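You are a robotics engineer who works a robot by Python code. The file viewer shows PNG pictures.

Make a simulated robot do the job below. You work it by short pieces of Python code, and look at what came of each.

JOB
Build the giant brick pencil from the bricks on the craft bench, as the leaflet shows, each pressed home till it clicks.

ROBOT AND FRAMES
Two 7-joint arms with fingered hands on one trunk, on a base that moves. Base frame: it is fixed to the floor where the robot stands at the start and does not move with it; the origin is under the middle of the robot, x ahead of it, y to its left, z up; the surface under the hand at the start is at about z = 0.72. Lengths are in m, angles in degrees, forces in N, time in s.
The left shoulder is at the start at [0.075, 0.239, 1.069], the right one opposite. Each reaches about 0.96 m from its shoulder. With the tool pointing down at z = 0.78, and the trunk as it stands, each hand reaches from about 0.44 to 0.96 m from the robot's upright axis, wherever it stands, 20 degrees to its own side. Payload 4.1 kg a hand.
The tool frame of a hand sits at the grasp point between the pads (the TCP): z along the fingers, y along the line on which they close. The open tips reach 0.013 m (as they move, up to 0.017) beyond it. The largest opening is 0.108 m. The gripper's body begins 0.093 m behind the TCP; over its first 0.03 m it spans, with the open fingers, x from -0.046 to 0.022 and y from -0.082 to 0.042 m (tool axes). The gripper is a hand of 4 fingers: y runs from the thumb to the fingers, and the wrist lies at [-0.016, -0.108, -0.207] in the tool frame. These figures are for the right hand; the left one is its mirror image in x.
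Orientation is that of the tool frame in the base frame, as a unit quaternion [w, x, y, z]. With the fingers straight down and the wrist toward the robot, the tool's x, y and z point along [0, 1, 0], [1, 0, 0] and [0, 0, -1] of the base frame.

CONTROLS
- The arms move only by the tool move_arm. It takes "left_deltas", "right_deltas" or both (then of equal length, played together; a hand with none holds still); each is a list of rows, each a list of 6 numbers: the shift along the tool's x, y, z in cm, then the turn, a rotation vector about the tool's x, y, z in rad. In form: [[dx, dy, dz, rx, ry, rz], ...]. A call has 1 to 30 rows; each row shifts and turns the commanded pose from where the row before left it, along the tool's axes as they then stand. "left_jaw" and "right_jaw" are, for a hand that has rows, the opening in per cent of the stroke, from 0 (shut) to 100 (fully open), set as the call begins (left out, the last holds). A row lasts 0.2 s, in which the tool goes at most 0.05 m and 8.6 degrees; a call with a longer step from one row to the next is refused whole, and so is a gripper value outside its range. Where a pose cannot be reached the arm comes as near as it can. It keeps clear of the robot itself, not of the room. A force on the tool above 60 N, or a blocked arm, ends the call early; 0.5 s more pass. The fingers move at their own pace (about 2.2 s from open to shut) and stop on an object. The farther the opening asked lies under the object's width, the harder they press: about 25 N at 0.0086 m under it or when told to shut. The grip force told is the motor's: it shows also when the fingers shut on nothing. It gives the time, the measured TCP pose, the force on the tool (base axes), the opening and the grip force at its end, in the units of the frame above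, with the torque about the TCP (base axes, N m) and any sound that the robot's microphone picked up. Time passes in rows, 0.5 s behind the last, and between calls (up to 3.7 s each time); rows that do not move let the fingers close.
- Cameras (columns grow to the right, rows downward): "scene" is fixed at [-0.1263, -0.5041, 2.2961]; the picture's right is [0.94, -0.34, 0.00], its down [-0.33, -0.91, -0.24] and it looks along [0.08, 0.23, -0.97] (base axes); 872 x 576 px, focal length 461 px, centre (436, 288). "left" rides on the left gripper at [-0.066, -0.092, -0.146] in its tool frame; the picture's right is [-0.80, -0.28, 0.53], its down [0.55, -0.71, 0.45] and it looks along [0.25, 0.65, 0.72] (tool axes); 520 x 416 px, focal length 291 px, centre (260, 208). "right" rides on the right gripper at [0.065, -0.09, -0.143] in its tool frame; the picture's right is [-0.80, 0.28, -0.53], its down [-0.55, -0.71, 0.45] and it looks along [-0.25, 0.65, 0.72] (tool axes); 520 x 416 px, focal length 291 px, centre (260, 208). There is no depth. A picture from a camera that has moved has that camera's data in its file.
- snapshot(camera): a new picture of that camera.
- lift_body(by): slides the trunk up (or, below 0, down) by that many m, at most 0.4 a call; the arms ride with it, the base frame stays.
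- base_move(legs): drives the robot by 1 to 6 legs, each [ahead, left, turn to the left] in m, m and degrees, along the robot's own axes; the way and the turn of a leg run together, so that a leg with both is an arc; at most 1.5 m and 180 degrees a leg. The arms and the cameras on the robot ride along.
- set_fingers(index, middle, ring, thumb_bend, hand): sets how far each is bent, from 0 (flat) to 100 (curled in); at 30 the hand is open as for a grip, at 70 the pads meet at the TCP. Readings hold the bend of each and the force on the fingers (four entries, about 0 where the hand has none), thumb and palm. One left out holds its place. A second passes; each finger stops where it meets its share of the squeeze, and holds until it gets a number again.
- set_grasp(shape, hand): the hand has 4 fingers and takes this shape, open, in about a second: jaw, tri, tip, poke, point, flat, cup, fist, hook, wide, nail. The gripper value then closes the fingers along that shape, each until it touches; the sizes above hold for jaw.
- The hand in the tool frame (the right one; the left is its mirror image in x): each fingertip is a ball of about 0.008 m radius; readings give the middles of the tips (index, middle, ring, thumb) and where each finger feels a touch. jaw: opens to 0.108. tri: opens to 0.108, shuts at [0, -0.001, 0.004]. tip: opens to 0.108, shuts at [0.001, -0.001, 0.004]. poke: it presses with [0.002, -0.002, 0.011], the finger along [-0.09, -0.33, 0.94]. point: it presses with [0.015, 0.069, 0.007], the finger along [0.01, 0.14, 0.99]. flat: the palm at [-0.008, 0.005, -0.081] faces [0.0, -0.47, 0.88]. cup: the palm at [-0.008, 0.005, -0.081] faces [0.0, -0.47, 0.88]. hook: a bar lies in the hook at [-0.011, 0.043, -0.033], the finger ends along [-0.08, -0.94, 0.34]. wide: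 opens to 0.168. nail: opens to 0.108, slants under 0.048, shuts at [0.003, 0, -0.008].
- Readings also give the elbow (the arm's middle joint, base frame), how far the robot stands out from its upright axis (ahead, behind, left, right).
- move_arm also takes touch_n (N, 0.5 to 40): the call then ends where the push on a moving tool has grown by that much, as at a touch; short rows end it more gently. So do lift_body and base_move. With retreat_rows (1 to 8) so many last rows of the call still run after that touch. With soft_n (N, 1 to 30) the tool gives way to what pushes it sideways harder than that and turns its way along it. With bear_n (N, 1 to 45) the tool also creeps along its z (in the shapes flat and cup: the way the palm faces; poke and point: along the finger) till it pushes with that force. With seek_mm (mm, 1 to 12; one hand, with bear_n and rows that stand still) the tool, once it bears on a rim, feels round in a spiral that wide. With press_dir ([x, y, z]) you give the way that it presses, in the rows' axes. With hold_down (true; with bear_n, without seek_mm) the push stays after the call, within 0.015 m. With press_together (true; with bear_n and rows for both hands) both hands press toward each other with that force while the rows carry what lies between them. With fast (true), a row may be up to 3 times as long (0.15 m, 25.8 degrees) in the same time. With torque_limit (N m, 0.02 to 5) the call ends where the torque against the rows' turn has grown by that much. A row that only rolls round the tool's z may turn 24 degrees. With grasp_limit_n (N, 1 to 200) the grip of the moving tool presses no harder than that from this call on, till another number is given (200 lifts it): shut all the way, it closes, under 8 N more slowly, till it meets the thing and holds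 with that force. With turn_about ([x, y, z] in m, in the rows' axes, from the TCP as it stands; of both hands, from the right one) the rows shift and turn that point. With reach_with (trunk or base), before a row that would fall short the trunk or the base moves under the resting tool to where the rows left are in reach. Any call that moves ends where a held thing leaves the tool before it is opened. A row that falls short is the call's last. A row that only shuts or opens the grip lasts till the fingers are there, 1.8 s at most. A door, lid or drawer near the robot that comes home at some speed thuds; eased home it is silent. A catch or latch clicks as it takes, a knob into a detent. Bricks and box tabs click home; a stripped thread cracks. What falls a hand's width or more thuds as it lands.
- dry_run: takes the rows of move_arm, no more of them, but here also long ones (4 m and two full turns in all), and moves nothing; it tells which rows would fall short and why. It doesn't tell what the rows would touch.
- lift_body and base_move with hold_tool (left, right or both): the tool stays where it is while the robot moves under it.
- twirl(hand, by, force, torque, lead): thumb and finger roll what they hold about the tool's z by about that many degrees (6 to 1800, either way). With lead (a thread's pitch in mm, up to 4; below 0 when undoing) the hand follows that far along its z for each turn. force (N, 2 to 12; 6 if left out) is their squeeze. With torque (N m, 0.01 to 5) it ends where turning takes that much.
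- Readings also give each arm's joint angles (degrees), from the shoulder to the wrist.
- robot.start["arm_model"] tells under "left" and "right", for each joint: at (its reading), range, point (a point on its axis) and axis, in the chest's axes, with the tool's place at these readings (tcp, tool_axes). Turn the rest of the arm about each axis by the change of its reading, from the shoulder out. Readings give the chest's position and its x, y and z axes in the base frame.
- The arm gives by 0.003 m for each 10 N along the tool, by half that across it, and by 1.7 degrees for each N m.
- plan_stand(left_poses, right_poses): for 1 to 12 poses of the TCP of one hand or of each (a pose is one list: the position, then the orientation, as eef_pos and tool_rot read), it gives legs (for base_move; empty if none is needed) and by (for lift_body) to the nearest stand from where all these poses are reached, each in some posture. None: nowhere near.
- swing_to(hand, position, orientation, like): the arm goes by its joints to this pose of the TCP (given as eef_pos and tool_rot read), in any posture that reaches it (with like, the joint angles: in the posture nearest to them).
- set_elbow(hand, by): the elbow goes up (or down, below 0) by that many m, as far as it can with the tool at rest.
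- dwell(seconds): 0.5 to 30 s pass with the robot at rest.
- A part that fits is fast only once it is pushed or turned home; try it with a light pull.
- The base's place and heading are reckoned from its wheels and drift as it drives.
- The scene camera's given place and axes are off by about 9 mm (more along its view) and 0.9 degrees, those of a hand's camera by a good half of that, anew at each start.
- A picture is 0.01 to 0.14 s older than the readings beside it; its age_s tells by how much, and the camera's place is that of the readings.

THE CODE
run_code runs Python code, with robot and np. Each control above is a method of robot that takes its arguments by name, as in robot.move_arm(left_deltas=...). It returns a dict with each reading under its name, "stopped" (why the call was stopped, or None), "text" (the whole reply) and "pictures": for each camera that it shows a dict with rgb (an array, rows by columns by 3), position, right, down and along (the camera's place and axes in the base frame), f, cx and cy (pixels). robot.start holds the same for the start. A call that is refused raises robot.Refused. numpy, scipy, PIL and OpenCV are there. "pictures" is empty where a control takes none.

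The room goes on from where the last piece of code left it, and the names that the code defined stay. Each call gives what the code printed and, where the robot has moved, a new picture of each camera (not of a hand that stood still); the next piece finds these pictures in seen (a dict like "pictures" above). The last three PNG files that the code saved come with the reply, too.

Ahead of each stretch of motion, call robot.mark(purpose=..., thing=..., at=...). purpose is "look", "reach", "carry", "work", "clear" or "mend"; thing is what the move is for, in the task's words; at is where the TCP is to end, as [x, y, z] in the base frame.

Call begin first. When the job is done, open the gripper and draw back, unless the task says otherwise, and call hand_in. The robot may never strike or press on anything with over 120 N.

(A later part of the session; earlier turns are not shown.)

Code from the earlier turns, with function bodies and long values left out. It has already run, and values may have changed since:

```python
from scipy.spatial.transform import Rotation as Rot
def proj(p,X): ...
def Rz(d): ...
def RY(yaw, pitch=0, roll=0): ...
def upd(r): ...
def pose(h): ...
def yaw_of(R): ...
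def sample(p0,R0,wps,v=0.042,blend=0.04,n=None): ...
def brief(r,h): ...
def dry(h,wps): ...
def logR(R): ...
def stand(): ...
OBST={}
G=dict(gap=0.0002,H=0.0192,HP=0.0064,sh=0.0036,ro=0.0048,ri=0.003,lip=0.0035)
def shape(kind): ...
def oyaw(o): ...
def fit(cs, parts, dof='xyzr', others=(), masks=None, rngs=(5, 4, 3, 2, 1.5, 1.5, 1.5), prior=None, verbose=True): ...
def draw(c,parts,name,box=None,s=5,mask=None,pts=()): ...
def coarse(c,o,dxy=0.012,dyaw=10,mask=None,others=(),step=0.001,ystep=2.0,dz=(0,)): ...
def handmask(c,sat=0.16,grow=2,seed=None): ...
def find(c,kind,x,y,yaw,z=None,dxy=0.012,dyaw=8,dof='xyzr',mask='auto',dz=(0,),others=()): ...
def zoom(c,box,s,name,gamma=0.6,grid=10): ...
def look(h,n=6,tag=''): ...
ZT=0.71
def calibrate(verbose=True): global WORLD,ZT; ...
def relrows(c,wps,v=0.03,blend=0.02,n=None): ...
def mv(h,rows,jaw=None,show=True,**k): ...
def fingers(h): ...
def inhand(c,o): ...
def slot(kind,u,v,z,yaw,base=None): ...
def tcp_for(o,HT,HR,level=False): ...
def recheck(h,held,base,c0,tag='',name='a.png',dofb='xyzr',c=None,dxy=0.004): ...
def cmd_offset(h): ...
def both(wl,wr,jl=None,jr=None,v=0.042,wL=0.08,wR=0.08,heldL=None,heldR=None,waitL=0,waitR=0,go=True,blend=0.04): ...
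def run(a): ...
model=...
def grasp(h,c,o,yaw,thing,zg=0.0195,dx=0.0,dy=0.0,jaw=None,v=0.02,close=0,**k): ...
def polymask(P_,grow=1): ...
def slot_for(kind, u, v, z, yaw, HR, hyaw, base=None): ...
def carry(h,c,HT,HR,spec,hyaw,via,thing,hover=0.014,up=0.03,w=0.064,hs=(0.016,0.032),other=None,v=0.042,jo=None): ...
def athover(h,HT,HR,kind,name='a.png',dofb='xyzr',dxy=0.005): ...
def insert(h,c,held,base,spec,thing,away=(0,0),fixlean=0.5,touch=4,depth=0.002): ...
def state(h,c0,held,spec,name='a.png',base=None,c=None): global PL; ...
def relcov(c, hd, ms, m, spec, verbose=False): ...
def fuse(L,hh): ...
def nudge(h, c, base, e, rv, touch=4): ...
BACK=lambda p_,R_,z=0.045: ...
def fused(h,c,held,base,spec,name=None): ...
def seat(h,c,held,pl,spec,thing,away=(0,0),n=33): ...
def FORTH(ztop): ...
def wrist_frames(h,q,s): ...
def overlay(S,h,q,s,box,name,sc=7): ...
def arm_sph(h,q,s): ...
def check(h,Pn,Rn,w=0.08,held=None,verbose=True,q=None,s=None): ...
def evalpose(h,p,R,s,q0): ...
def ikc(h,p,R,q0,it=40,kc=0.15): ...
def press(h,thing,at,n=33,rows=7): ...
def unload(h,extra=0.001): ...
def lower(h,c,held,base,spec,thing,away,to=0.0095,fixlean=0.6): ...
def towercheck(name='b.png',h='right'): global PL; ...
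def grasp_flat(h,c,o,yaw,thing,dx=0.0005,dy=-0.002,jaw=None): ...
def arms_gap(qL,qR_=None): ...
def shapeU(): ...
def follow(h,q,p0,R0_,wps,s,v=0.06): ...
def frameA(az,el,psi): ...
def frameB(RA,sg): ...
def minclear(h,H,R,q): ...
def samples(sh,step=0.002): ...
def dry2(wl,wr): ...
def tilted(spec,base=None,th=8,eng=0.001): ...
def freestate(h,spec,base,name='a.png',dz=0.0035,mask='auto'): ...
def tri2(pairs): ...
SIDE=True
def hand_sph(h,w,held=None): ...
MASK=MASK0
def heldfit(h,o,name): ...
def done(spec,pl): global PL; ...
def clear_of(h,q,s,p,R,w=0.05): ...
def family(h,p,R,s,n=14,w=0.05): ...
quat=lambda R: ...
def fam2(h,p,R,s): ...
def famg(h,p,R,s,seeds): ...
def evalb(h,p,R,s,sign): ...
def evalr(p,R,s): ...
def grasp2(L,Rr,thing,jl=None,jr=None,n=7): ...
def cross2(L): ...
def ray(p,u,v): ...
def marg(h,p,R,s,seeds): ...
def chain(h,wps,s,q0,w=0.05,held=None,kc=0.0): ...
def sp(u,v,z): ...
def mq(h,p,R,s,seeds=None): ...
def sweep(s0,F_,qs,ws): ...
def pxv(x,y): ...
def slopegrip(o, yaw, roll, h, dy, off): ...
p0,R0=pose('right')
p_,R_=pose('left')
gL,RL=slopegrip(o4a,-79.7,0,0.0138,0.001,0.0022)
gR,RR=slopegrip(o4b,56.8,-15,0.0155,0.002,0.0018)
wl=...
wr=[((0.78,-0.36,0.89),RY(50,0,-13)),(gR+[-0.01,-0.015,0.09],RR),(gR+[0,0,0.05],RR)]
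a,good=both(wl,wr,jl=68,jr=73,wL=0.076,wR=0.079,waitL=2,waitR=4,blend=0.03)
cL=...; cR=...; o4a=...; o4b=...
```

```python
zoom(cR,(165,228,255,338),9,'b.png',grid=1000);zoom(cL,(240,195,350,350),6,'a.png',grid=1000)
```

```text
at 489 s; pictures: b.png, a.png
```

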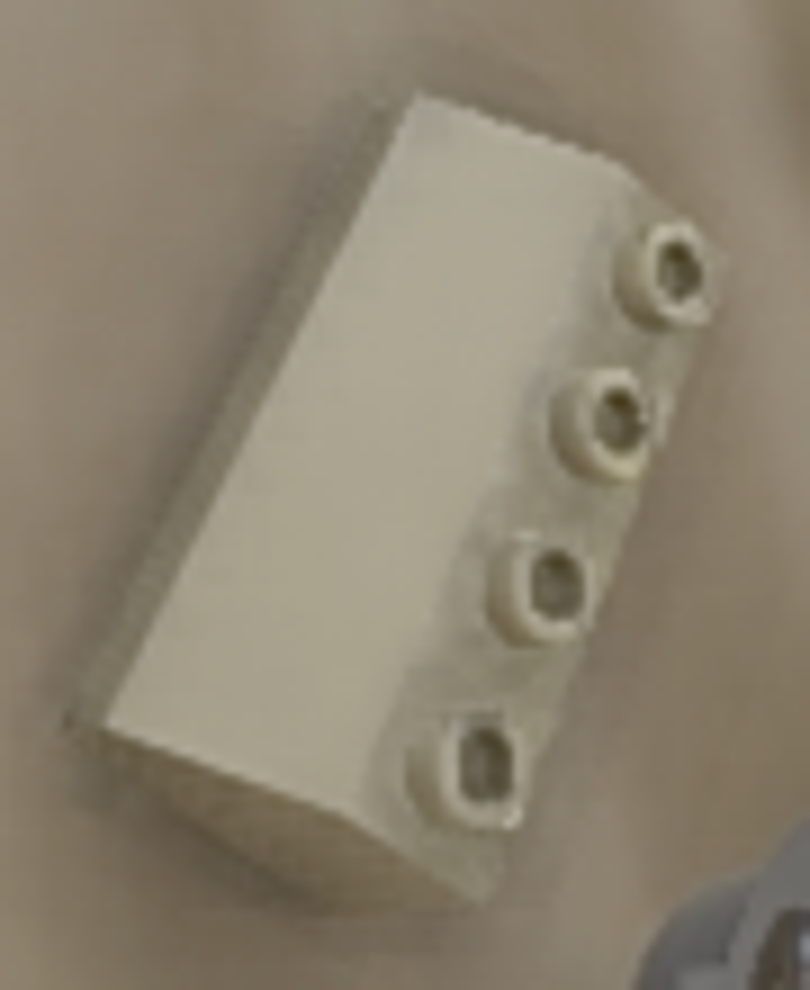

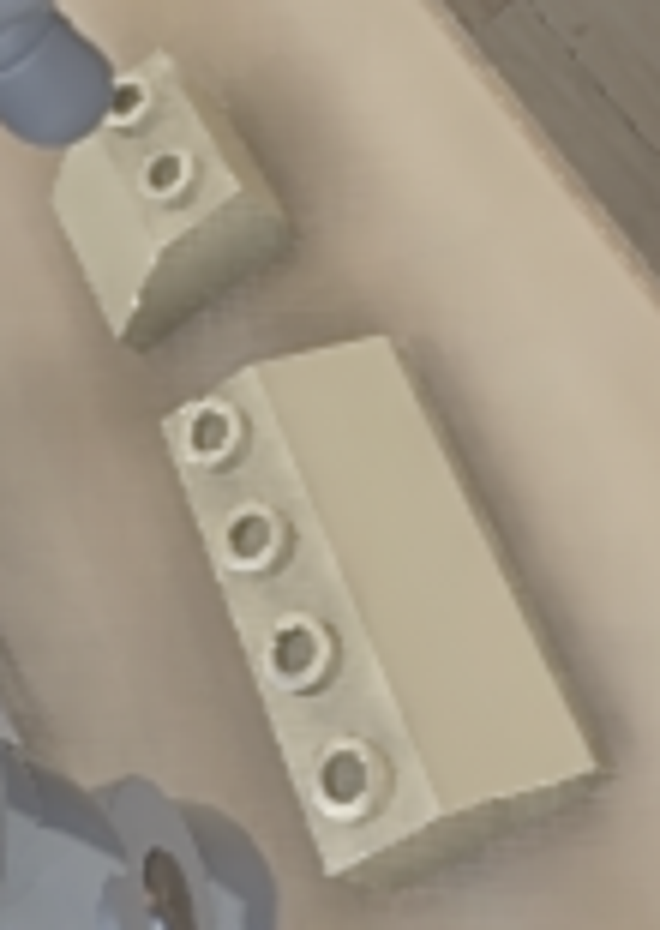

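```python
for lip in (0.005,0.006,0.007,0.008,0.009):
    G['lip']=lip;print('lip',lip)
    for cc,oo in ((cR,o4b),(cL,o4a)):
        q=fit(cc,oo,'xyzr',masks=handmask(cc),rngs=(2,1.5,1.5,1.5))
        Xc=np.array([[-0.03175,-0.01575,lip],[0.03175,-0.01575,lip]])@q['R'].T+q['p'];uv=proj(cc,Xc)
        print('    corners',(((uv-[165,228])*9) if cc is cR else ((uv-[240,195])*6)).round(0).tolist())
print('seen R (420,93),(103,720); L (388,338),(598,770)')
```

```text
lip 0.005
s4 [ 0.8625 -0.2459  0.7209] yaw -123.25 lean [0. 0.] inl 195/247 rms 0.26 sd [0.37 0.07 0.46 0.21]
    corners [[406.0, 99.0], [92.0, 728.0]]
s4 [0.4302 0.0933 0.7198] yaw -79.59 lean [0. 0.] inl 219/241 rms 0.26 sd [0.19 0.16 0.46 0.15]
    corners [[600.0, 772.0], [390.0, 343.0]]
lip 0.006
s4 [ 0.8631 -0.2459  0.7203] yaw -123.13 lean [0. 0.] inl 226/250 rms 0.27 sd [0.31 0.07 0.41 0.17]
    corners [[413.0, 98.0], [101.0, 728.0]]
s4 [0.4296 0.0937 0.721 ] yaw -79.56 lean [0. 0.] inl 234/245 rms 0.23 sd [0.17 0.15 0.42 0.13]
    corners [[600.0, 771.0], [388.0, 339.0]]
lip 0.007
s4 [ 0.8618 -0.246   0.7216] yaw -123.17 lean [0. 0.] inl 226/246 rms 0.24 sd [0.27 0.06 0.36 0.16]
    corners [[417.0, 92.0], [103.0, 728.0]]
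s4 [0.4291 0.094  0.7219] yaw -79.56 lean [0. 0.] inl 234/244 rms 0.19 sd [0.15 0.13 0.37 0.13]
    corners [[599.0, 770.0], [386.0, 335.0]]
lip 0.008
s4 [ 0.8619 -0.246   0.7215] yaw -122.95 lean [0. 0.] inl 211/249 rms 0.28 sd [0.33 0.06 0.4  0.19]
    corners [[422.0, 91.0], [111.0, 729.0]]
s4 [0.4289 0.0942 0.7224] yaw -79.57 lean [0. 0.] inl 235/249 rms 0.20 sd [0.16 0.14 0.39 0.13]
    corners [[597.0, 769.0], [383.0, 332.0]]
lip 0.009
s4 [ 0.8623 -0.246   0.7211] yaw -122.94 lean [0. 0.] inl 201/224 rms 0.26 sd [0.35 0.07 0.43 0.2 ]
    corners [[429.0, 90.0], [119.0, 728.0]]
s4 [0.4282 0.0948 0.7239] yaw -79.57 lean [0. 0.] inl 218/253 rms 0.24 sd [0.2  0.19 0.47 0.13]
    corners [[597.0, 770.0], [381.0, 328.0]]
seen R (420,93),(103,720); L (388,338),(598,770)
at 489 s; pictures: none, as the robot has not moved
```

```python
G['lip']=0.007
o4b=fit(cR,o4b,'xyzr',masks=handmask(cR),rngs=(2,1.5,1.5,1.5));o4a=fit(cL,o4a,'xyzr',masks=handmask(cL),rngs=(2,1.5,1.5,1.5))
o4b_=fit(cR,dict(o4b,p=np.r_[o4b['p'][:2],ZT]),'xyr',masks=handmask(cR),rngs=(2,1.5,1.5,1.5));o4a_=fit(cL,dict(o4a,p=np.r_[o4a['p'][:2],ZT]),'xyr',masks=handmask(cL),rngs=(2,1.5,1.5,1.5))
o4b['p']=(o4b['p']+o4b_['p'])/2;o4a['p']=(o4a['p']+o4a_['p'])/2
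o2a=find(cL,'s2',*WORLD['s2a'],dof='xyr',others=[o4a]);print(o4a['R'].T@(o2a['p']-o4a['p']));WORLD['s2a']=(o2a['p'][0],o2a['p'][1],oyaw(o2a))
gL,RL=slopegrip(o4a,oyaw(o4a),0,0.0148,0.0,0.0021);gR,RR=slopegrip(o4b,oyaw(o4b)+180,-15,0.0168,0.001,0.002)
print(gL,cL['pc'],gR,cR['pc'])
a=dict(left_deltas=relrows(cL,[(gL+[0,0,0.05],RL),(gL,RL)],blend=0.01,n=9),right_deltas=relrows(cR,[(gR+[0,0,0.03],RR),(gR,RR)],blend=0.012,n=9),left_jaw=64.5)
robot.mark(purpose='reach',thing='tan 2x4 slopes',at=list(gR));r=upd(robot.move_arm(**a,touch_n=3))
for h in ('left','right'):brief(r,h);fingers(h)
cL2=look('left',6,'s4a down');cR2=look('right',6,'s4b down')
for cc,oo,nm in ((cL2,o4a,'a.png'),(cR2,o4b,'b.png')):
    m=handmask(cc);q=fit(cc,coarse(cc,oo,0.004,3,m,step=0.0005,ystep=1),'xyzr',masks=m,rngs=(2,1.5,1.5));draw(cc,[q],nm,mask=m)
    print((((cc['tips']@cc['Rc'].T+cc['pc'])-q['p'])@q['R']*1e3).round(1)[[0,1,3]].tolist())
```

```text
s4 [ 0.8618 -0.246   0.7216] yaw -123.17 lean [0. 0.] inl 226/246 rms 0.24 sd [0.27 0.06 0.36 0.16]
s4 [0.4291 0.094  0.7219] yaw -79.56 lean [0. 0.] inl 234/244 rms 0.19 sd [0.15 0.13 0.37 0.13]
s4 [ 0.8624 -0.2459  0.7208] yaw -123.10 lean [0. 0.] inl 223/247 rms 0.24 sd [0.06 0.06 0.16]
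s4 [0.4295 0.0937 0.7208] yaw -79.61 lean [0. 0.] inl 234/243 rms 0.22 sd [0.04 0.06 0.13]
s2 [0.4508 0.0238 0.7208] yaw 105.37 lean [0. 0.] inl 131/137 rms 0.23 sd [0.08 0.13 0.44]
[ 0.07274126  0.00846267 -0.00053767]
[0.43139092 0.0942282  0.73616845] [0.43139915 0.09252538 0.79985976] [ 0.86338129 -0.24556124  0.73802973] [ 0.86392674 -0.24373386  0.78874881]
left t 492.7 p [0.432  0.0934 0.7371] yaw -79.7 tilt [-0.1  0.1] F [0.0, 1.4, 0.4] M [-0.05, -0.05, 0.01] w 0.0691 g 0.0 stop stopped in row 9 (left hand): the force on the tool changed by as much as was asked; the commanded pose now lies on the row's line, as far along as the tool got ["left joints allow a turn about the tool's z of: [200.0, -170.0]", "right joints allow a turn about the tool's z of: [140.0, -10.0]", "stopped in row 9 (left hand): the force on the tool changed by as much as was asked; the commanded pose now lies on the row's line, as far along as the tool got"]
   q [19.8, 58.0, -44.6, 112.4, 87.2, -62.7, -64.2] elbow [0.0975, 0.2659, 1.0413] chest [0.1227, -0.3088, 1.2382]
    {'bend': [44.0, 45.0, 95.0, 45.0], 'finger forces': [0.1, 0.5, 0.0, 0.0, 0.0, 0.0], 'fingertips': [[-0.009, 0.0422, 0.0042], [0.0085, 0.0424, 0.0039], [0.0271, -0.0073, -0.0593], [0.0034, -0.0429, 0.0035]], 'touch': [None, [0.005, 0.058, -0.0017], None, None]}
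right t 492.7 p [ 0.8655 -0.2462  0.7376] yaw 56.7 tilt [ -0.  -14.9] F [0.1, -1.0, -0.4] M [-0.03, 0.0, -0.01] w 0.0802 g 0.1 stop stopped in row 9 (left hand): the force on the tool changed by as much as was asked; the commanded pose now lies on the row's line, as far along as the tool got ["left joints allow a turn about the tool's z of: [200.0, -170.0]", "right joints allow a turn about the tool's z of: [140.0, -10.0]", "stopped in row 9 (left hand): the force on the tool changed by as much as was asked; the commanded pose now lies on the row's line, as far along as the tool got"]
   q [79.1, 39.9, -117.4, 69.1, -134.4, 16.2, -125.3] elbow [0.6722, -0.4941, 1.2126] chest [0.1227, -0.3088, 1.2382]
    {'bend': [41.0, 41.0, 95.0, 40.0], 'finger forces': [0.0, 0.0, 0.1, 0.0, 0.0, 0.0], 'fingertips': [[0.0088, 0.0468, 0.0041], [-0.0086, 0.0473, 0.0043], [-0.0275, -0.0082, -0.0607], [-0.0054, -0.0476, 0.004]], 'touch': [[0.0056, 0.0013, 0.0105], None, None, None]}
s4 [0.4294 0.0937 0.7195] yaw -79.44 lean [0. 0.] inl 228/247 rms 0.22 sd [0.14 0.13 0.26 0.11]
[[42.6, -6.8, 11.8], [42.9, 10.7, 12.1], [-42.5, 5.8, 12.3]]
s4 [ 0.8641 -0.2454  0.7198] yaw -123.18 lean [0. 0.] inl 209/230 rms 0.28 sd [0.28 0.07 0.27 0.16]
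[[-47.5, -6.0, 10.8], [-48.0, 10.9, 15.1], [46.9, 7.6, 14.8]]
at 493 s; pictures: scene, right, left, a.png, b.png
```

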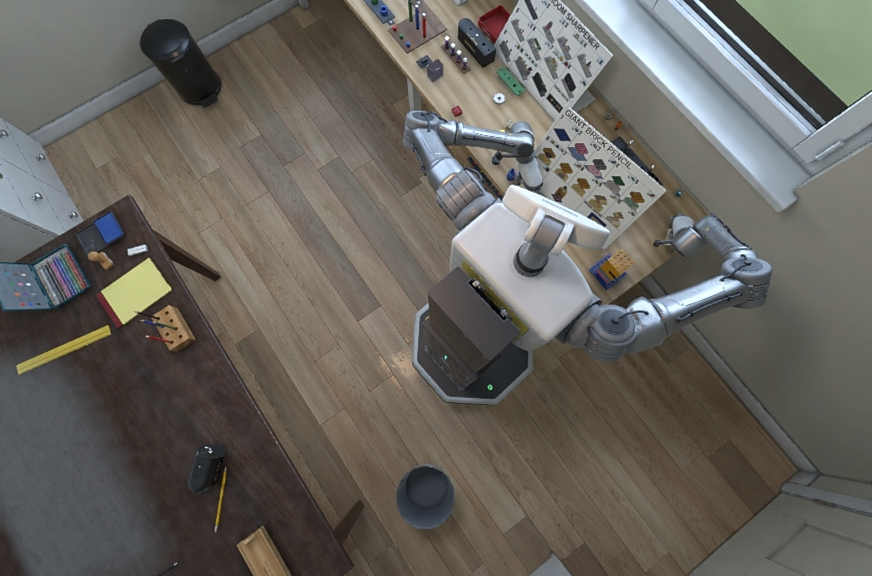

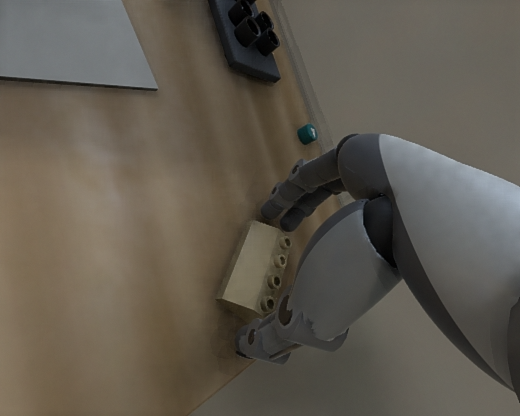

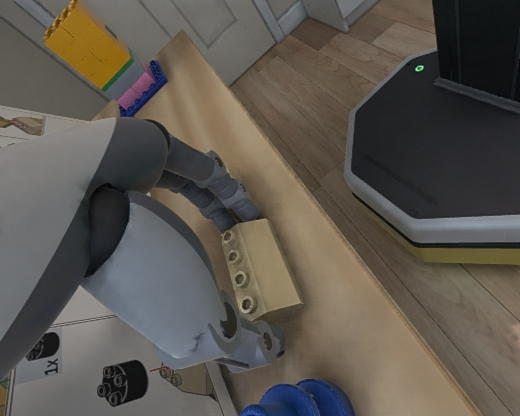

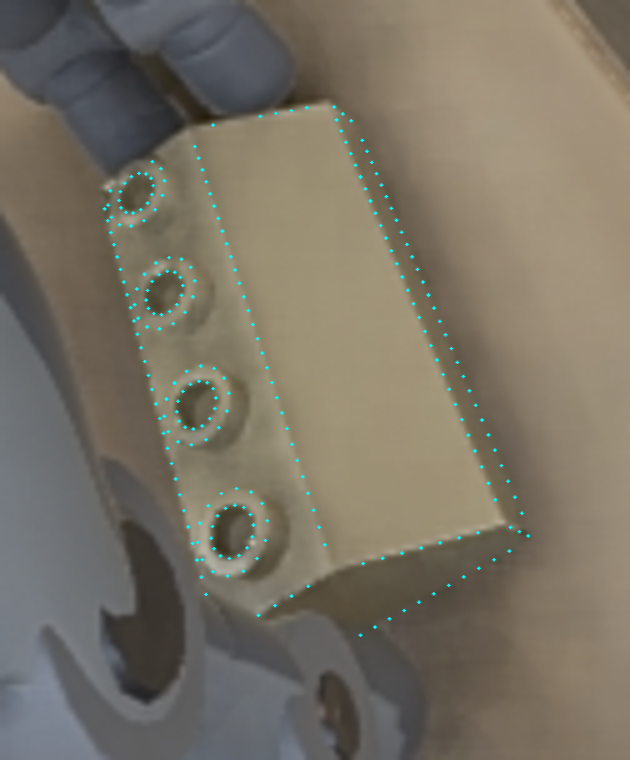

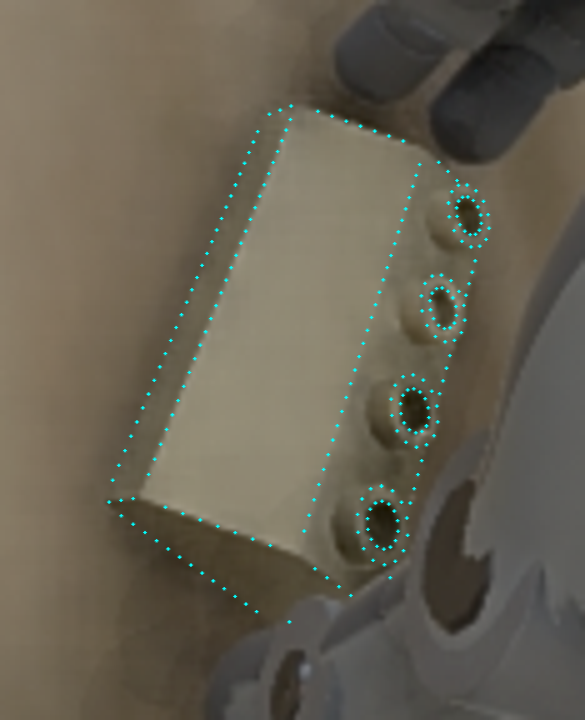

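```python
r=run(dict(left_deltas=[[0]*6],right_deltas=[[0]*6],left_jaw=0,right_jaw=0));fingers('left');fingers('right')
cL,hL,HTL,HRL=heldfit('left',o4a,'a.png');cR,hR,HT,HR=heldfit('right',dict(o4b,p=o4b['p']+[0.001,0,0]),'b.png')
```

```text
left t 494.0 p [0.4304 0.0931 0.7369] yaw -79.7 tilt [-0.   0.1] F [-0.4, 0.2, -0.6] M [0.02, 0.03, 0.01] w 0.0549 g 25.0 stop None ["left joints allow a turn about the tool's z of: [200.0, -170.0]", "right joints allow a turn about the tool's z of: [140.0, -10.0]"]
   q [19.7, 58.1, -44.6, 112.5, 87.1, -62.7, -64.2] elbow [0.103, 0.2684, 1.0439] chest [0.1227, -0.3087, 1.2383]
right t 494.0 p [ 0.8655 -0.2462  0.7376] yaw 56.7 tilt [ -0.  -14.9] F [-0.1, -0.2, 1.5] M [-0.01, 0.01, 0.01] w 0.0603 g 25.2 stop None ["left joints allow a turn about the tool's z of: [200.0, -170.0]", "right joints allow a turn about the tool's z of: [140.0, -10.0]"]
   q [79.1, 39.9, -117.4, 69.1, -134.4, 16.2, -125.3] elbow [0.6722, -0.4941, 1.2126] chest [0.1227, -0.3087, 1.2383]
    {'bend': [48.0, 48.0, 99.0, 53.0], 'finger forces': [12.0, 12.3, 0.0, 0.1, 24.2, 0.0], 'fingertips': [[-0.0091, 0.037, 0.0039], [0.0098, 0.037, 0.0039], [0.0274, -0.0058, -0.0654], [0.0027, -0.0356, 0.0034]], 'touch': [[-0.0095, 0.033, 0.0041], [0.0096, 0.0331, 0.0039], None, [0.0042, -0.031, 0.0033]]}
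    {'bend': [49.0, 49.0, 95.0, 46.0], 'finger forces': [2.6, 2.5, 0.0, 0.0, 5.2, 0.0], 'fingertips': [[0.009, 0.036, 0.0048], [-0.0095, 0.0366, 0.0037], [-0.0275, -0.0082, -0.0607], [-0.0043, -0.0392, 0.0026]], 'touch': [[0.0088, 0.0307, 0.0051], [-0.0092, 0.03, 0.0038], None, [-0.0037, -0.0334, 0.0025]]}
s4 [0.4287 0.094  0.7205] yaw -79.34 lean [-0.87 -0.28] inl 215/228 rms 0.19 sd [0.2  0.18 0.32 0.38 0.35 0.18]
  in hand [-1.8 -0.7 15.8] z axis [-0.84  0.24] x axis angle 89.67
s4 [ 0.8634 -0.2468  0.7196] yaw -122.91 lean [-0.41  0.27] inl 189/216 rms 0.25 sd [0.39 0.08 0.39 0.39 0.52 0.25]
  in hand [ 5.7 -2.2 16.5] z axis [-14.41  -0.12] x axis angle -90.30
at 494 s; pictures: scene, right, left, a.png, b.png
```

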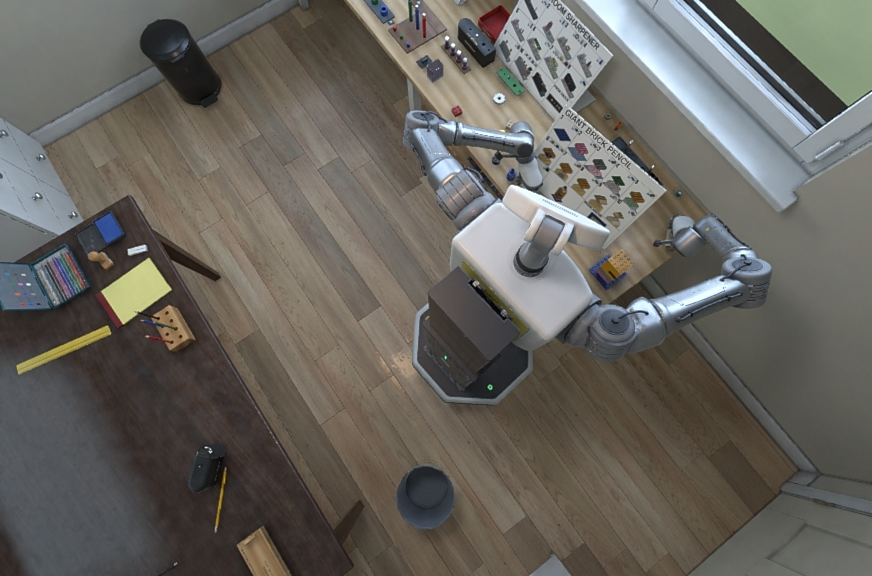

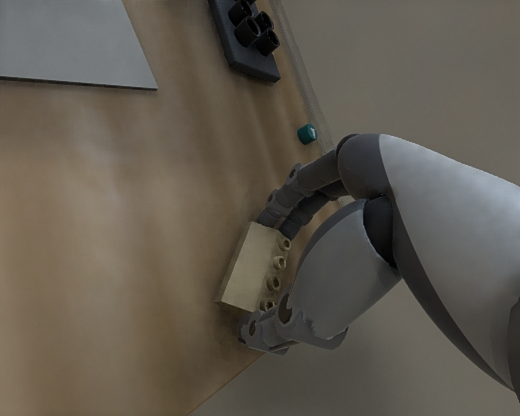

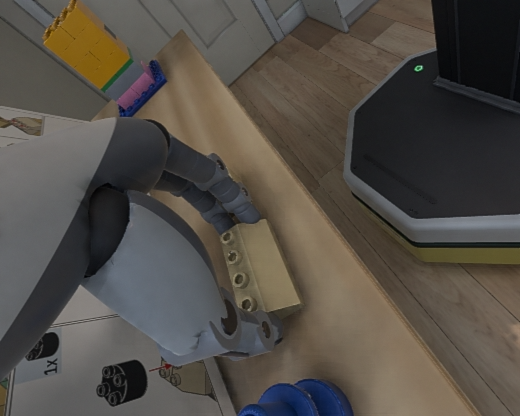

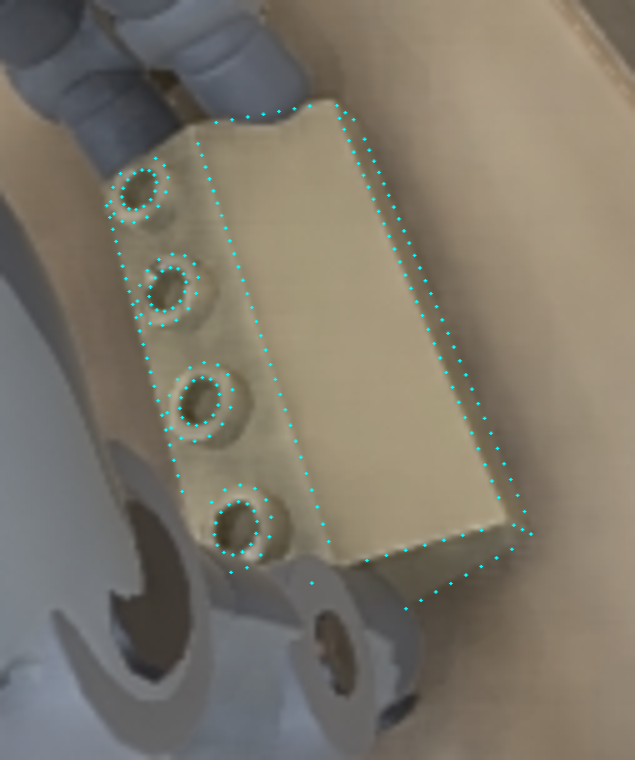

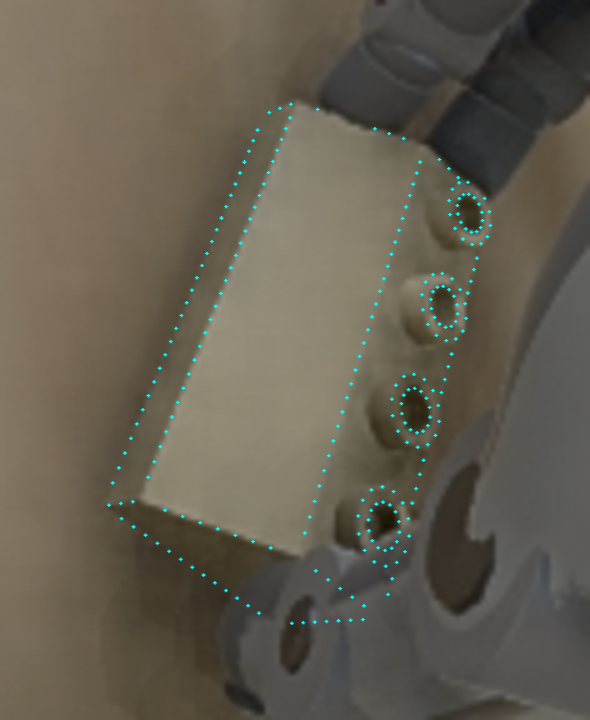

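```python
def campose(h,p,R):
    c0=cL if h=='left' else cR;d=R@c0['Rc'].T
    return dict(c0,position=p+d@(c0['position']-c0['pc']),right=d@c0['right'],down=d@c0['down'],along=d@c0['along'])
specR=('s4',0,0.016,0.128,180);specL=('s4',0,-0.016,0.128,0)
HRn=(RR.T@Rz(oyaw(hR)));pR,RpR=tcp_for(slot(*specR),HT,HRn);pL,RpL=tcp_for(slot(*specL),HTL,HRL,True)
print(pR,yaw_of(RpR),pL,yaw_of(RpL))
for pk,yw in [((0.48,0.0,0.90),-50),((0.48,0.0,0.90),-35),((0.50,-0.02,0.90),-30),((0.47,0.03,0.90),-35)]:
    cc=campose('left',np.array(pk),RY(yw));print(pk,yw,proj(cc,np.array([sp(0,0.016,0.14),sp(0,0,0)])).round(0).tolist(),mq('left',pk,RY(yw),stand()))
p0,R0=pose('left');WAIT=np.array([0.48,0.0,0.89])
w1=[(p0+[0,0,0.075],R0),(WAIT,RY(-38))];w2=[((0.55,-0.18,0.93),RY(-5)),(pL+[0,0,0.06],RpL),(pL+[0,0,0.028],RpL)]
Pn,Rn=sample(p0,R0,w1+w2+[(pL,RpL)],0.03,0.02);check('left',Pn,Rn,0.064,(0.016,0.032))
print(dry('left',w1+w2+[(pL,RpL)]).split('\n')[0])
```

```text
[ 0.59616967 -0.26932449  0.86628287] 16.982176963361024 [ 0.60332602 -0.29743051  0.86462442] 16.905147354327443
(0.48, 0.0, 0.9) -50 [[262.0, 56.0], [307.0, 120.0]] (6, [26, 58, -42, 138, 63, -65, -2])
(0.48, 0.0, 0.9) -35 [[319.0, 24.0], [357.0, 101.0]] (3, [22, 55, -42, 141, 48, -68, 15])
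(0.5, -0.02, 0.9) -30 [[347.0, 27.0], [382.0, 109.0]] (4, [22, 47, -41, 140, 42, -76, 20])
(0.47, 0.03, 0.9) -35 [[323.0, 6.0], [359.0, 86.0]] (3, [30, 70, -54, 141, 49, -52, 21])
left rows 25 margin (1, 21) q [  50.    3.  -80.  107.   11. -106.   93.] {'hand-pencil': (0.032, 0, 23), 'hand-tower': (-0.008, 24, 23), 'hand-blue': (0.008, 0, 15)}
every row is in reach
at 494 s; pictures: scene
```

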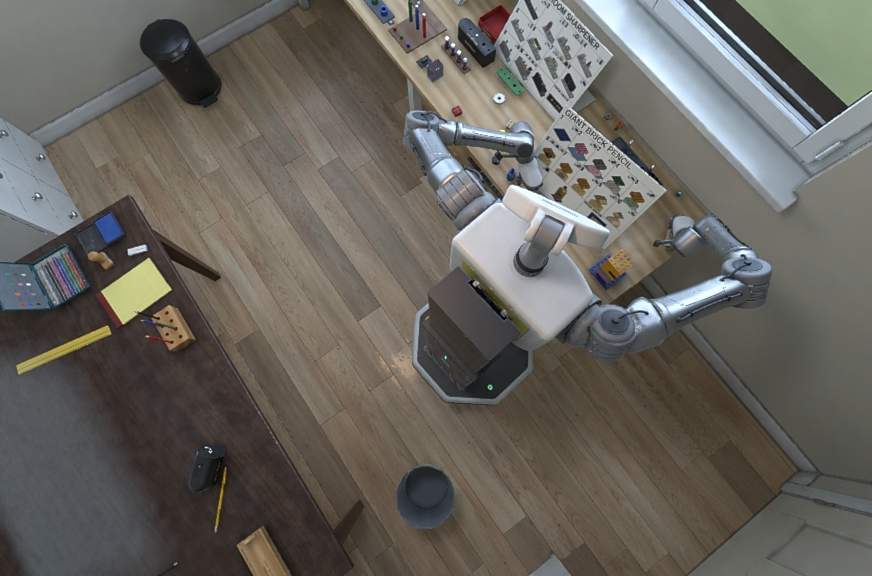

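```python
s0=stand();WAIT=np.array([0.49,-0.02,0.905])
for dz in (0.05,0.075,0.10):
    s=s0[:3]+(s0[3]+dz,);print('dz',dz)
    p0,R0=pose('left');p0=p0+[0,0,dz]
    w1=[(p0+[0.003,-0.01,max(0.02,0.08-dz)],R0),(WAIT,RY(-50))];w2=[((0.56,-0.18,0.925),RY(-12)),(pL+[0,0,0.055],RpL),(pL+[0,0,0.028],RpL)]
    Pn,Rn=sample(p0,R0,w1+w2+[(pL,RpL)],0.03,0.02);check('left',Pn,Rn,0.064,(0.016,0.032),s=s)
    p0,R0=pose('right');p0=p0+[0,0,dz]
    w2=[((0.76,-0.26,0.905),RY(40,0,-15)),(pR+[0,0,0.04],RpR),(pR,RpR)]
    Pn,Rn=sample(p0,R0,w2,0.03,0.02);check('right',Pn,Rn,0.064,(0.016,0.032),s=s)
    print([mq('right',pk,RY(yw),s) for pk,yw in ((sp(0,0.008,0.165),17),(sp(0,0.008,0.165),35),(sp(0,0.008,0.195),35),((0.665,-0.465,0.95),40))])
```

```text
dz 0.05
left rows 23 margin (8, 19) q [  33.   -3.  -73.   99.   -6. -100.   77.] {'hand-pencil': (0.057, 0, 23), 'hand-tower': (-0.008, 22, 23), 'hand-blue': (0.02, 0, 13)}
right rows 14 margin (20, 7) q [  79.   36. -105.  121. -142.   92.  -67.] {'hand-pencil': (0.052, 6, 3), 'hand-pencilB': (0.054, 5, 4), 'hand-tower': (-0.008, 13, 30)}
[(13, [72, 50, -96, 130, -151, 83, -67]), (11, [54, 58, -77, 131, -153, 72, -100]), (11, [68, 59, -88, 133, -149, 70, -91]), (17, [51, 96, -77, 127, -130, 32, -130])]
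dz 0.075
left rows 23 margin (12, 9) q [ 27.  -5. -71.  95. -12. -96.  72.] {'hand-tower': (-0.008, 22, 23), 'hand-blue': (0.038, 0, 13)}
right rows 13 margin (17, 7) q [  76.   35. -105.  119. -145.   91.  -68.] {'hand-pencil': (0.052, 5, 3), 'hand-pencilB': (0.054, 4, 4), 'hand-tower': (-0.008, 12, 30)}
[(10, [69, 49, -97, 128, -154, 82, -67]), (8, [51, 57, -77, 128, -156, 71, -100]), (12, [55, 59, -77, 131, -152, 72, -100]), (19, [47, 94, -75, 125, -135, 32, -128])]
dz 0.1
left rows 23 margin (15, 9) q [ 23.  -6. -69.  91. -16. -91.  69.] {'hand-tower': (-0.008, 22, 23)}
right rows 13 margin (15, 8) q [  73.   34. -106.  116. -148.   90.  -68.] {'hand-pencil': (0.051, 5, 3), 'hand-pencilB': (0.054, 4, 4), 'hand-tower': (-0.008, 12, 30)}
[(7, [67, 47, -98, 125, -157, 81, -67]), (5, [48, 55, -77, 126, -159, 69, -101]), (9, [52, 57, -77, 129, -155, 71, -100]), (20, [42, 91, -73, 124, -139, 32, -126])]
at 494 s; pictures: none, as the robot has not moved
```

```python
robot.mark(purpose='carry',thing='tan 2x4 slopes',at=list(pR))
r=upd(robot.lift_body(by=0.07));brief(r,'left');brief(r,'right');fingers('left');fingers('right')
if not r['stopped'] and min(r['left_gripper_width'],r['right_gripper_width'])>0.045:
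    cR=look('right',6,'lifted');m=handmask(cR);hd=dict(kind='s4',p=cR['pc']+cR['Rc']@HT,R=cR['Rc']@HR);hd=fit(cR,coarse(cR,hd,0.003,2,m,step=0.0005,ystep=1),'xyzrt',masks=m,rngs=(2,2,1.5,1.5,1.5));HT,HR=inhand(cR,hd)
    cL=look('left',6,'lifted');m=handmask(cL);hd=dict(kind='s4',p=cL['pc']+cL['Rc']@HTL,R=cL['Rc']@HRL);hd=fit(cL,coarse(cL,hd,0.003,2,m,step=0.0005,ystep=1),'xyzrt',masks=m,rngs=(2,2,1.5,1.5,1.5));HTL,HRL=inhand(cL,hd)
    o2a=find(cL,'s2',*WORLD['s2a'],dof='xyr',others=[hd]);draw(cL,[hd,o2a],'a.png',mask=m)
    pR,RpR=tcp_for(slot(*specR),HT,HR);print(pR,yaw_of(RpR),np.degrees(logR(RY(yaw_of(RpR),0,-15).T@RpR)))
    p0,R0=pose('left');wl=[(p0+[0.004,-0.012,0.025],R0),(WAIT,RY(-50))]
    wr=[((0.77,-0.265,0.905),RY(40,0,-15)),(pR+[0,0,0.045],RpR),(pR+[0,0,0.013],RpR)]
    a,good=both(wl,wr,wL=0.064,wR=0.064,heldL=(0.016,0.032),heldR=(0.016,0.032),blend=0.03);print(good)
```

```text
left t 495.4 p [0.431  0.0933 0.8062] yaw -79.7 tilt [0. 0.] F [-0.7, -1.0, -0.3] M [0.02, -0.03, 0.01] w 0.0541 g 24.6 stop None []
   q [19.6, 58.1, -44.7, 112.5, 87.0, -62.6, -64.2] elbow [0.1005, 0.2671, 1.1125] chest [0.1227, -0.3087, 1.3076]
right t 495.4 p [ 0.8658 -0.2454  0.8075] yaw 56.7 tilt [  0.1 -14.9] F [0.0, -0.2, -0.3] M [0.0, -0.03, 0.01] w 0.0531 g 25.3 stop None []
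   q [79.0, 39.9, -117.3, 69.2, -134.8, 16.3, -125.0] elbow [0.6726, -0.4899, 1.2812] chest [0.1227, -0.3087, 1.3076]
    {'bend': [48.0, 48.0, 100.0, 54.0], 'finger forces': [12.0, 12.2, 0.0, 0.0, 24.3, 0.0], 'fingertips': [[-0.0091, 0.037, 0.0039], [0.0098, 0.037, 0.0039], [0.0269, -0.0047, -0.0706], [0.0027, -0.0356, 0.0034]], 'touch': [[-0.0088, 0.0327, 0.004], [0.0096, 0.0331, 0.005], None, [0.0038, -0.0315, 0.0026]]}
    {'bend': [49.0, 49.0, 100.0, 55.0], 'finger forces': [12.2, 12.7, 0.0, 0.1, 25.0, 0.0], 'fingertips': [[0.0097, 0.0364, 0.0045], [-0.0095, 0.0366, 0.0037], [-0.027, -0.0049, -0.0719], [-0.0041, -0.038, 0.0037]], 'touch': [[0.0087, 0.0306, 0.0041], [-0.0094, 0.0311, 0.0041], None, [-0.0043, -0.0328, 0.0038]]}
s4 [ 0.8633 -0.2464  0.7903] yaw -123.26 lean [0.53 0.01] inl 195/209 rms 0.26 sd [0.4  0.08 0.4  0.38 0.47 0.25]
  in hand [ 6.4 -1.3 15.7] z axis [-15.18   0.22] x axis angle -90.07
s4 [0.4278 0.0933 0.79  ] yaw -79.44 lean [-0.67 -0.08] inl 210/218 rms 0.19 sd [0.19 0.18 0.32 0.39 0.37 0.19]
  in hand [-1.6 -0.4 16.1] z axis [-0.64 -0.15] x axis angle 89.82
s2 [0.4485 0.0234 0.7208] yaw 106.34 lean [0. 0.] inl 79/86 rms 0.23 sd [0.11 0.18 0.53]
[ 0.5954999  -0.27028628  0.86570355] 17.230088708444793 [-0.21636235 -0.36334775  0.05871004]
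left rows 7 margin (12, 6) q [ 22.  50. -46. 132.  54. -64.  -6.] {'hand-blue': (0.037, 0, 13)}
right rows 10 margin (18, 5) q [  76.   36. -103.  121. -144.   93.  -69.] {'hand-pencil': (0.057, 4, 3), 'hand-pencilB': (0.059, 3, 4), 'hand-tower': (0.004, 9, 29)}
rows 10 dry: every row is in reach
True
at 495 s; pictures: scene, right, left, a.png
```

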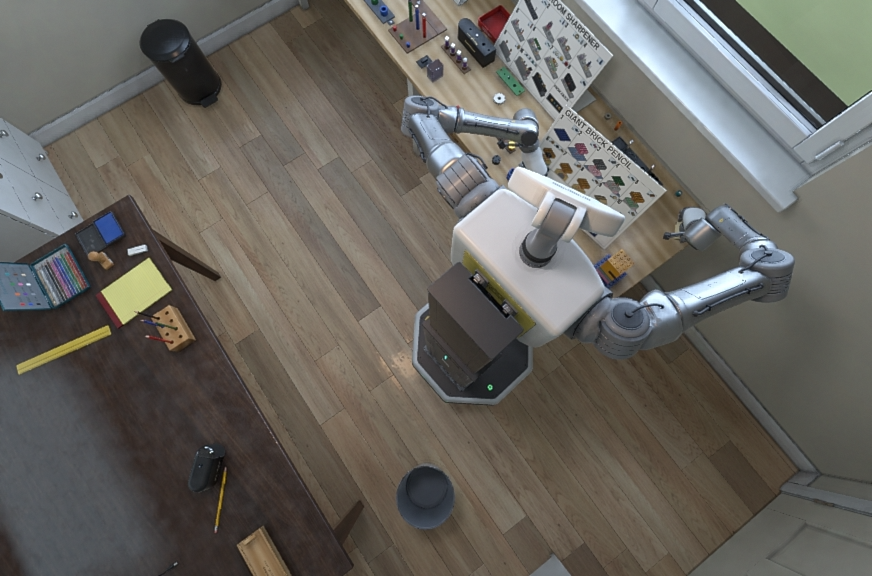

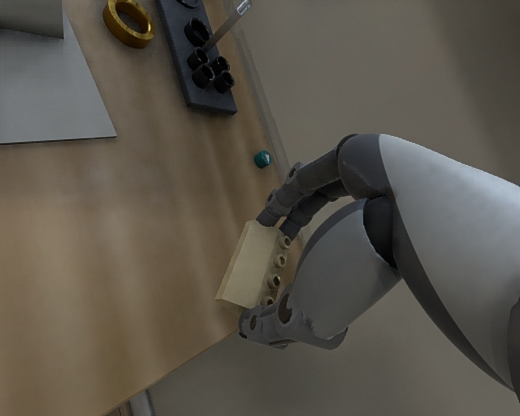

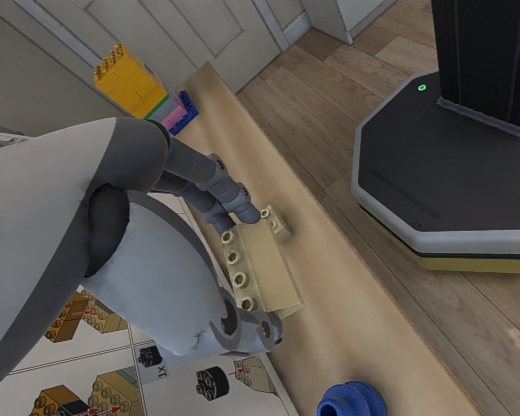

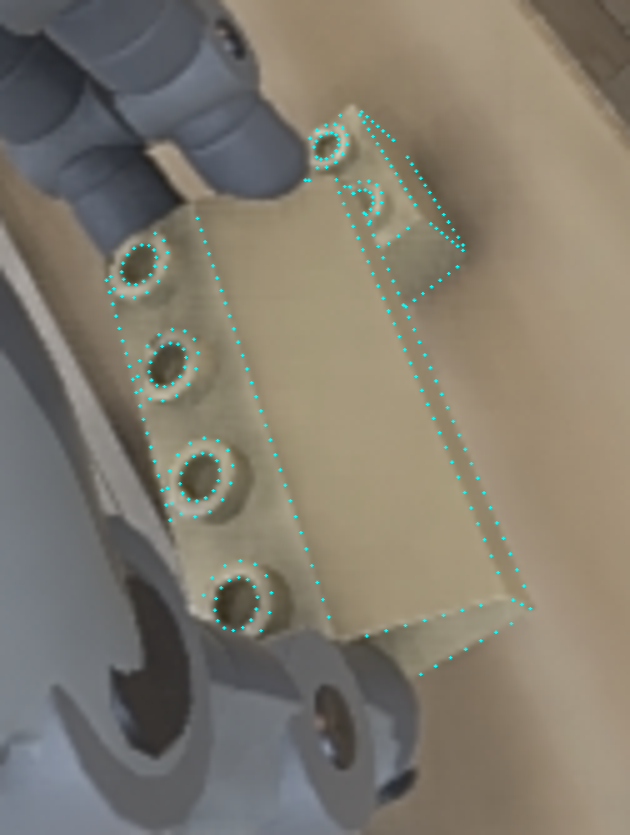

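```python
WORLD['s2a']=(o2a['p'][0],o2a['p'][1],oyaw(o2a))
robot.mark(purpose='carry',thing='tan 2x4 slope',at=list(pR));r=run(a)
spec=specR;c,held,pl=athover('right',HT,HR,'s4')
def fused(h,c,held,base,spec,name=None):
    x1,C1,hd,ms=relcov(c,held,model(base),MASK(c),spec);L=[(x1,C1)];o='right' if h=='left' else 'left'
    if SIDE:
        cr=look(o,8,'side');ms2=coarse(cr,model(ms[0]),0.005,1,others=[hd],ystep=1);d_=ms2[0]['p']-ms[0]['p'];hd2=coarse(cr,dict(hd,p=hd['p']+d_),0.0015,0,others=ms2,step=0.0005)
        x2,C2,hd2,ms2=relcov(cr,hd2,ms2,None,spec);L.append((x2,C2*2))
        if name:draw(cr,[hd2]+ms2,name,s=8)
    e_,rv_=fuse(L,shape(hd['kind'])['h']);print('  fused off slot mm',(e_*1e3).round(2),'deg',np.degrees(rv_).round(1),[ (x[:3]*1e3).round(1).tolist() for x,C in L])
    S=slot(*spec,ms[0]);hd=dict(hd,p=S['p']+ms[0]['R']@e_,R=Rot.from_rotvec(ms[0]['R']@rv_).as_matrix()@S['R'])
    return hd,ms[0],e_*1e3,np.degrees(rv_)
SIDE=True;_=fused('right',c,held,pl,spec,'b.png')
```

```text
left t 497.9 p [ 0.4902 -0.02    0.9062] yaw -49.8 tilt [-0.  -0.3] F [-0.5, -0.9, 1.1] M [0.0, -0.01, 0.01] w 0.0536 g 24.4 stop None ["left joints allow a turn about the tool's z of: [250.0, -120.0]", "right joints allow a turn about the tool's z of: [320.0, -90.0]"]
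   q [20.5, 48.4, -43.9, 131.8, 53.9, -65.7, -6.1] elbow [0.1319, 0.2334, 1.0655] chest [0.1241, -0.3098, 1.3082]
right t 497.9 p [ 0.5952 -0.2713  0.8805] yaw 17.3 tilt [ -0.2 -15.6] F [0.3, -0.8, -0.5] M [0.01, 0.0, -0.01] w 0.0531 g 25.0 stop None ["left joints allow a turn about the tool's z of: [250.0, -120.0]", "right joints allow a turn about the tool's z of: [320.0, -90.0]"]
   q [72.8, 38.1, -98.9, 121.3, -146.5, 95.3, -72.7] elbow [0.6656, -0.4901, 1.2481] chest [0.1241, -0.3098, 1.3082]
s4 [ 0.5926 -0.2693  0.8631] yaw -162.57 lean [ 0.21 -0.78] inl 189/209 rms 0.19 sd [0.29 0.18 0.33 0.41 0.32 0.23]
  in hand [ 6.7 -1.5 15.7] z axis [-15.94   0.24] x axis angle -89.97
p66 [ 0.5984 -0.2847  0.7192] yaw 17.29 lean [0. 0.] inl 1041/1316 rms 0.30 sd [0.09 0.07 0.23 0.05]
  rel to base mm [ -0.9  16.4 143.8] yaw -179.86 pc [ 0.5946 -0.2711  0.88  ]
  fused off slot mm [-0.04 -0.67 14.1 ] deg [ 0.4 -0.6  0.5] [[-0.9, 0.1, 15.9], [-1.7, 2.5, 14.9]]
at 498 s; pictures: scene, right, left, a.png, b.png
```

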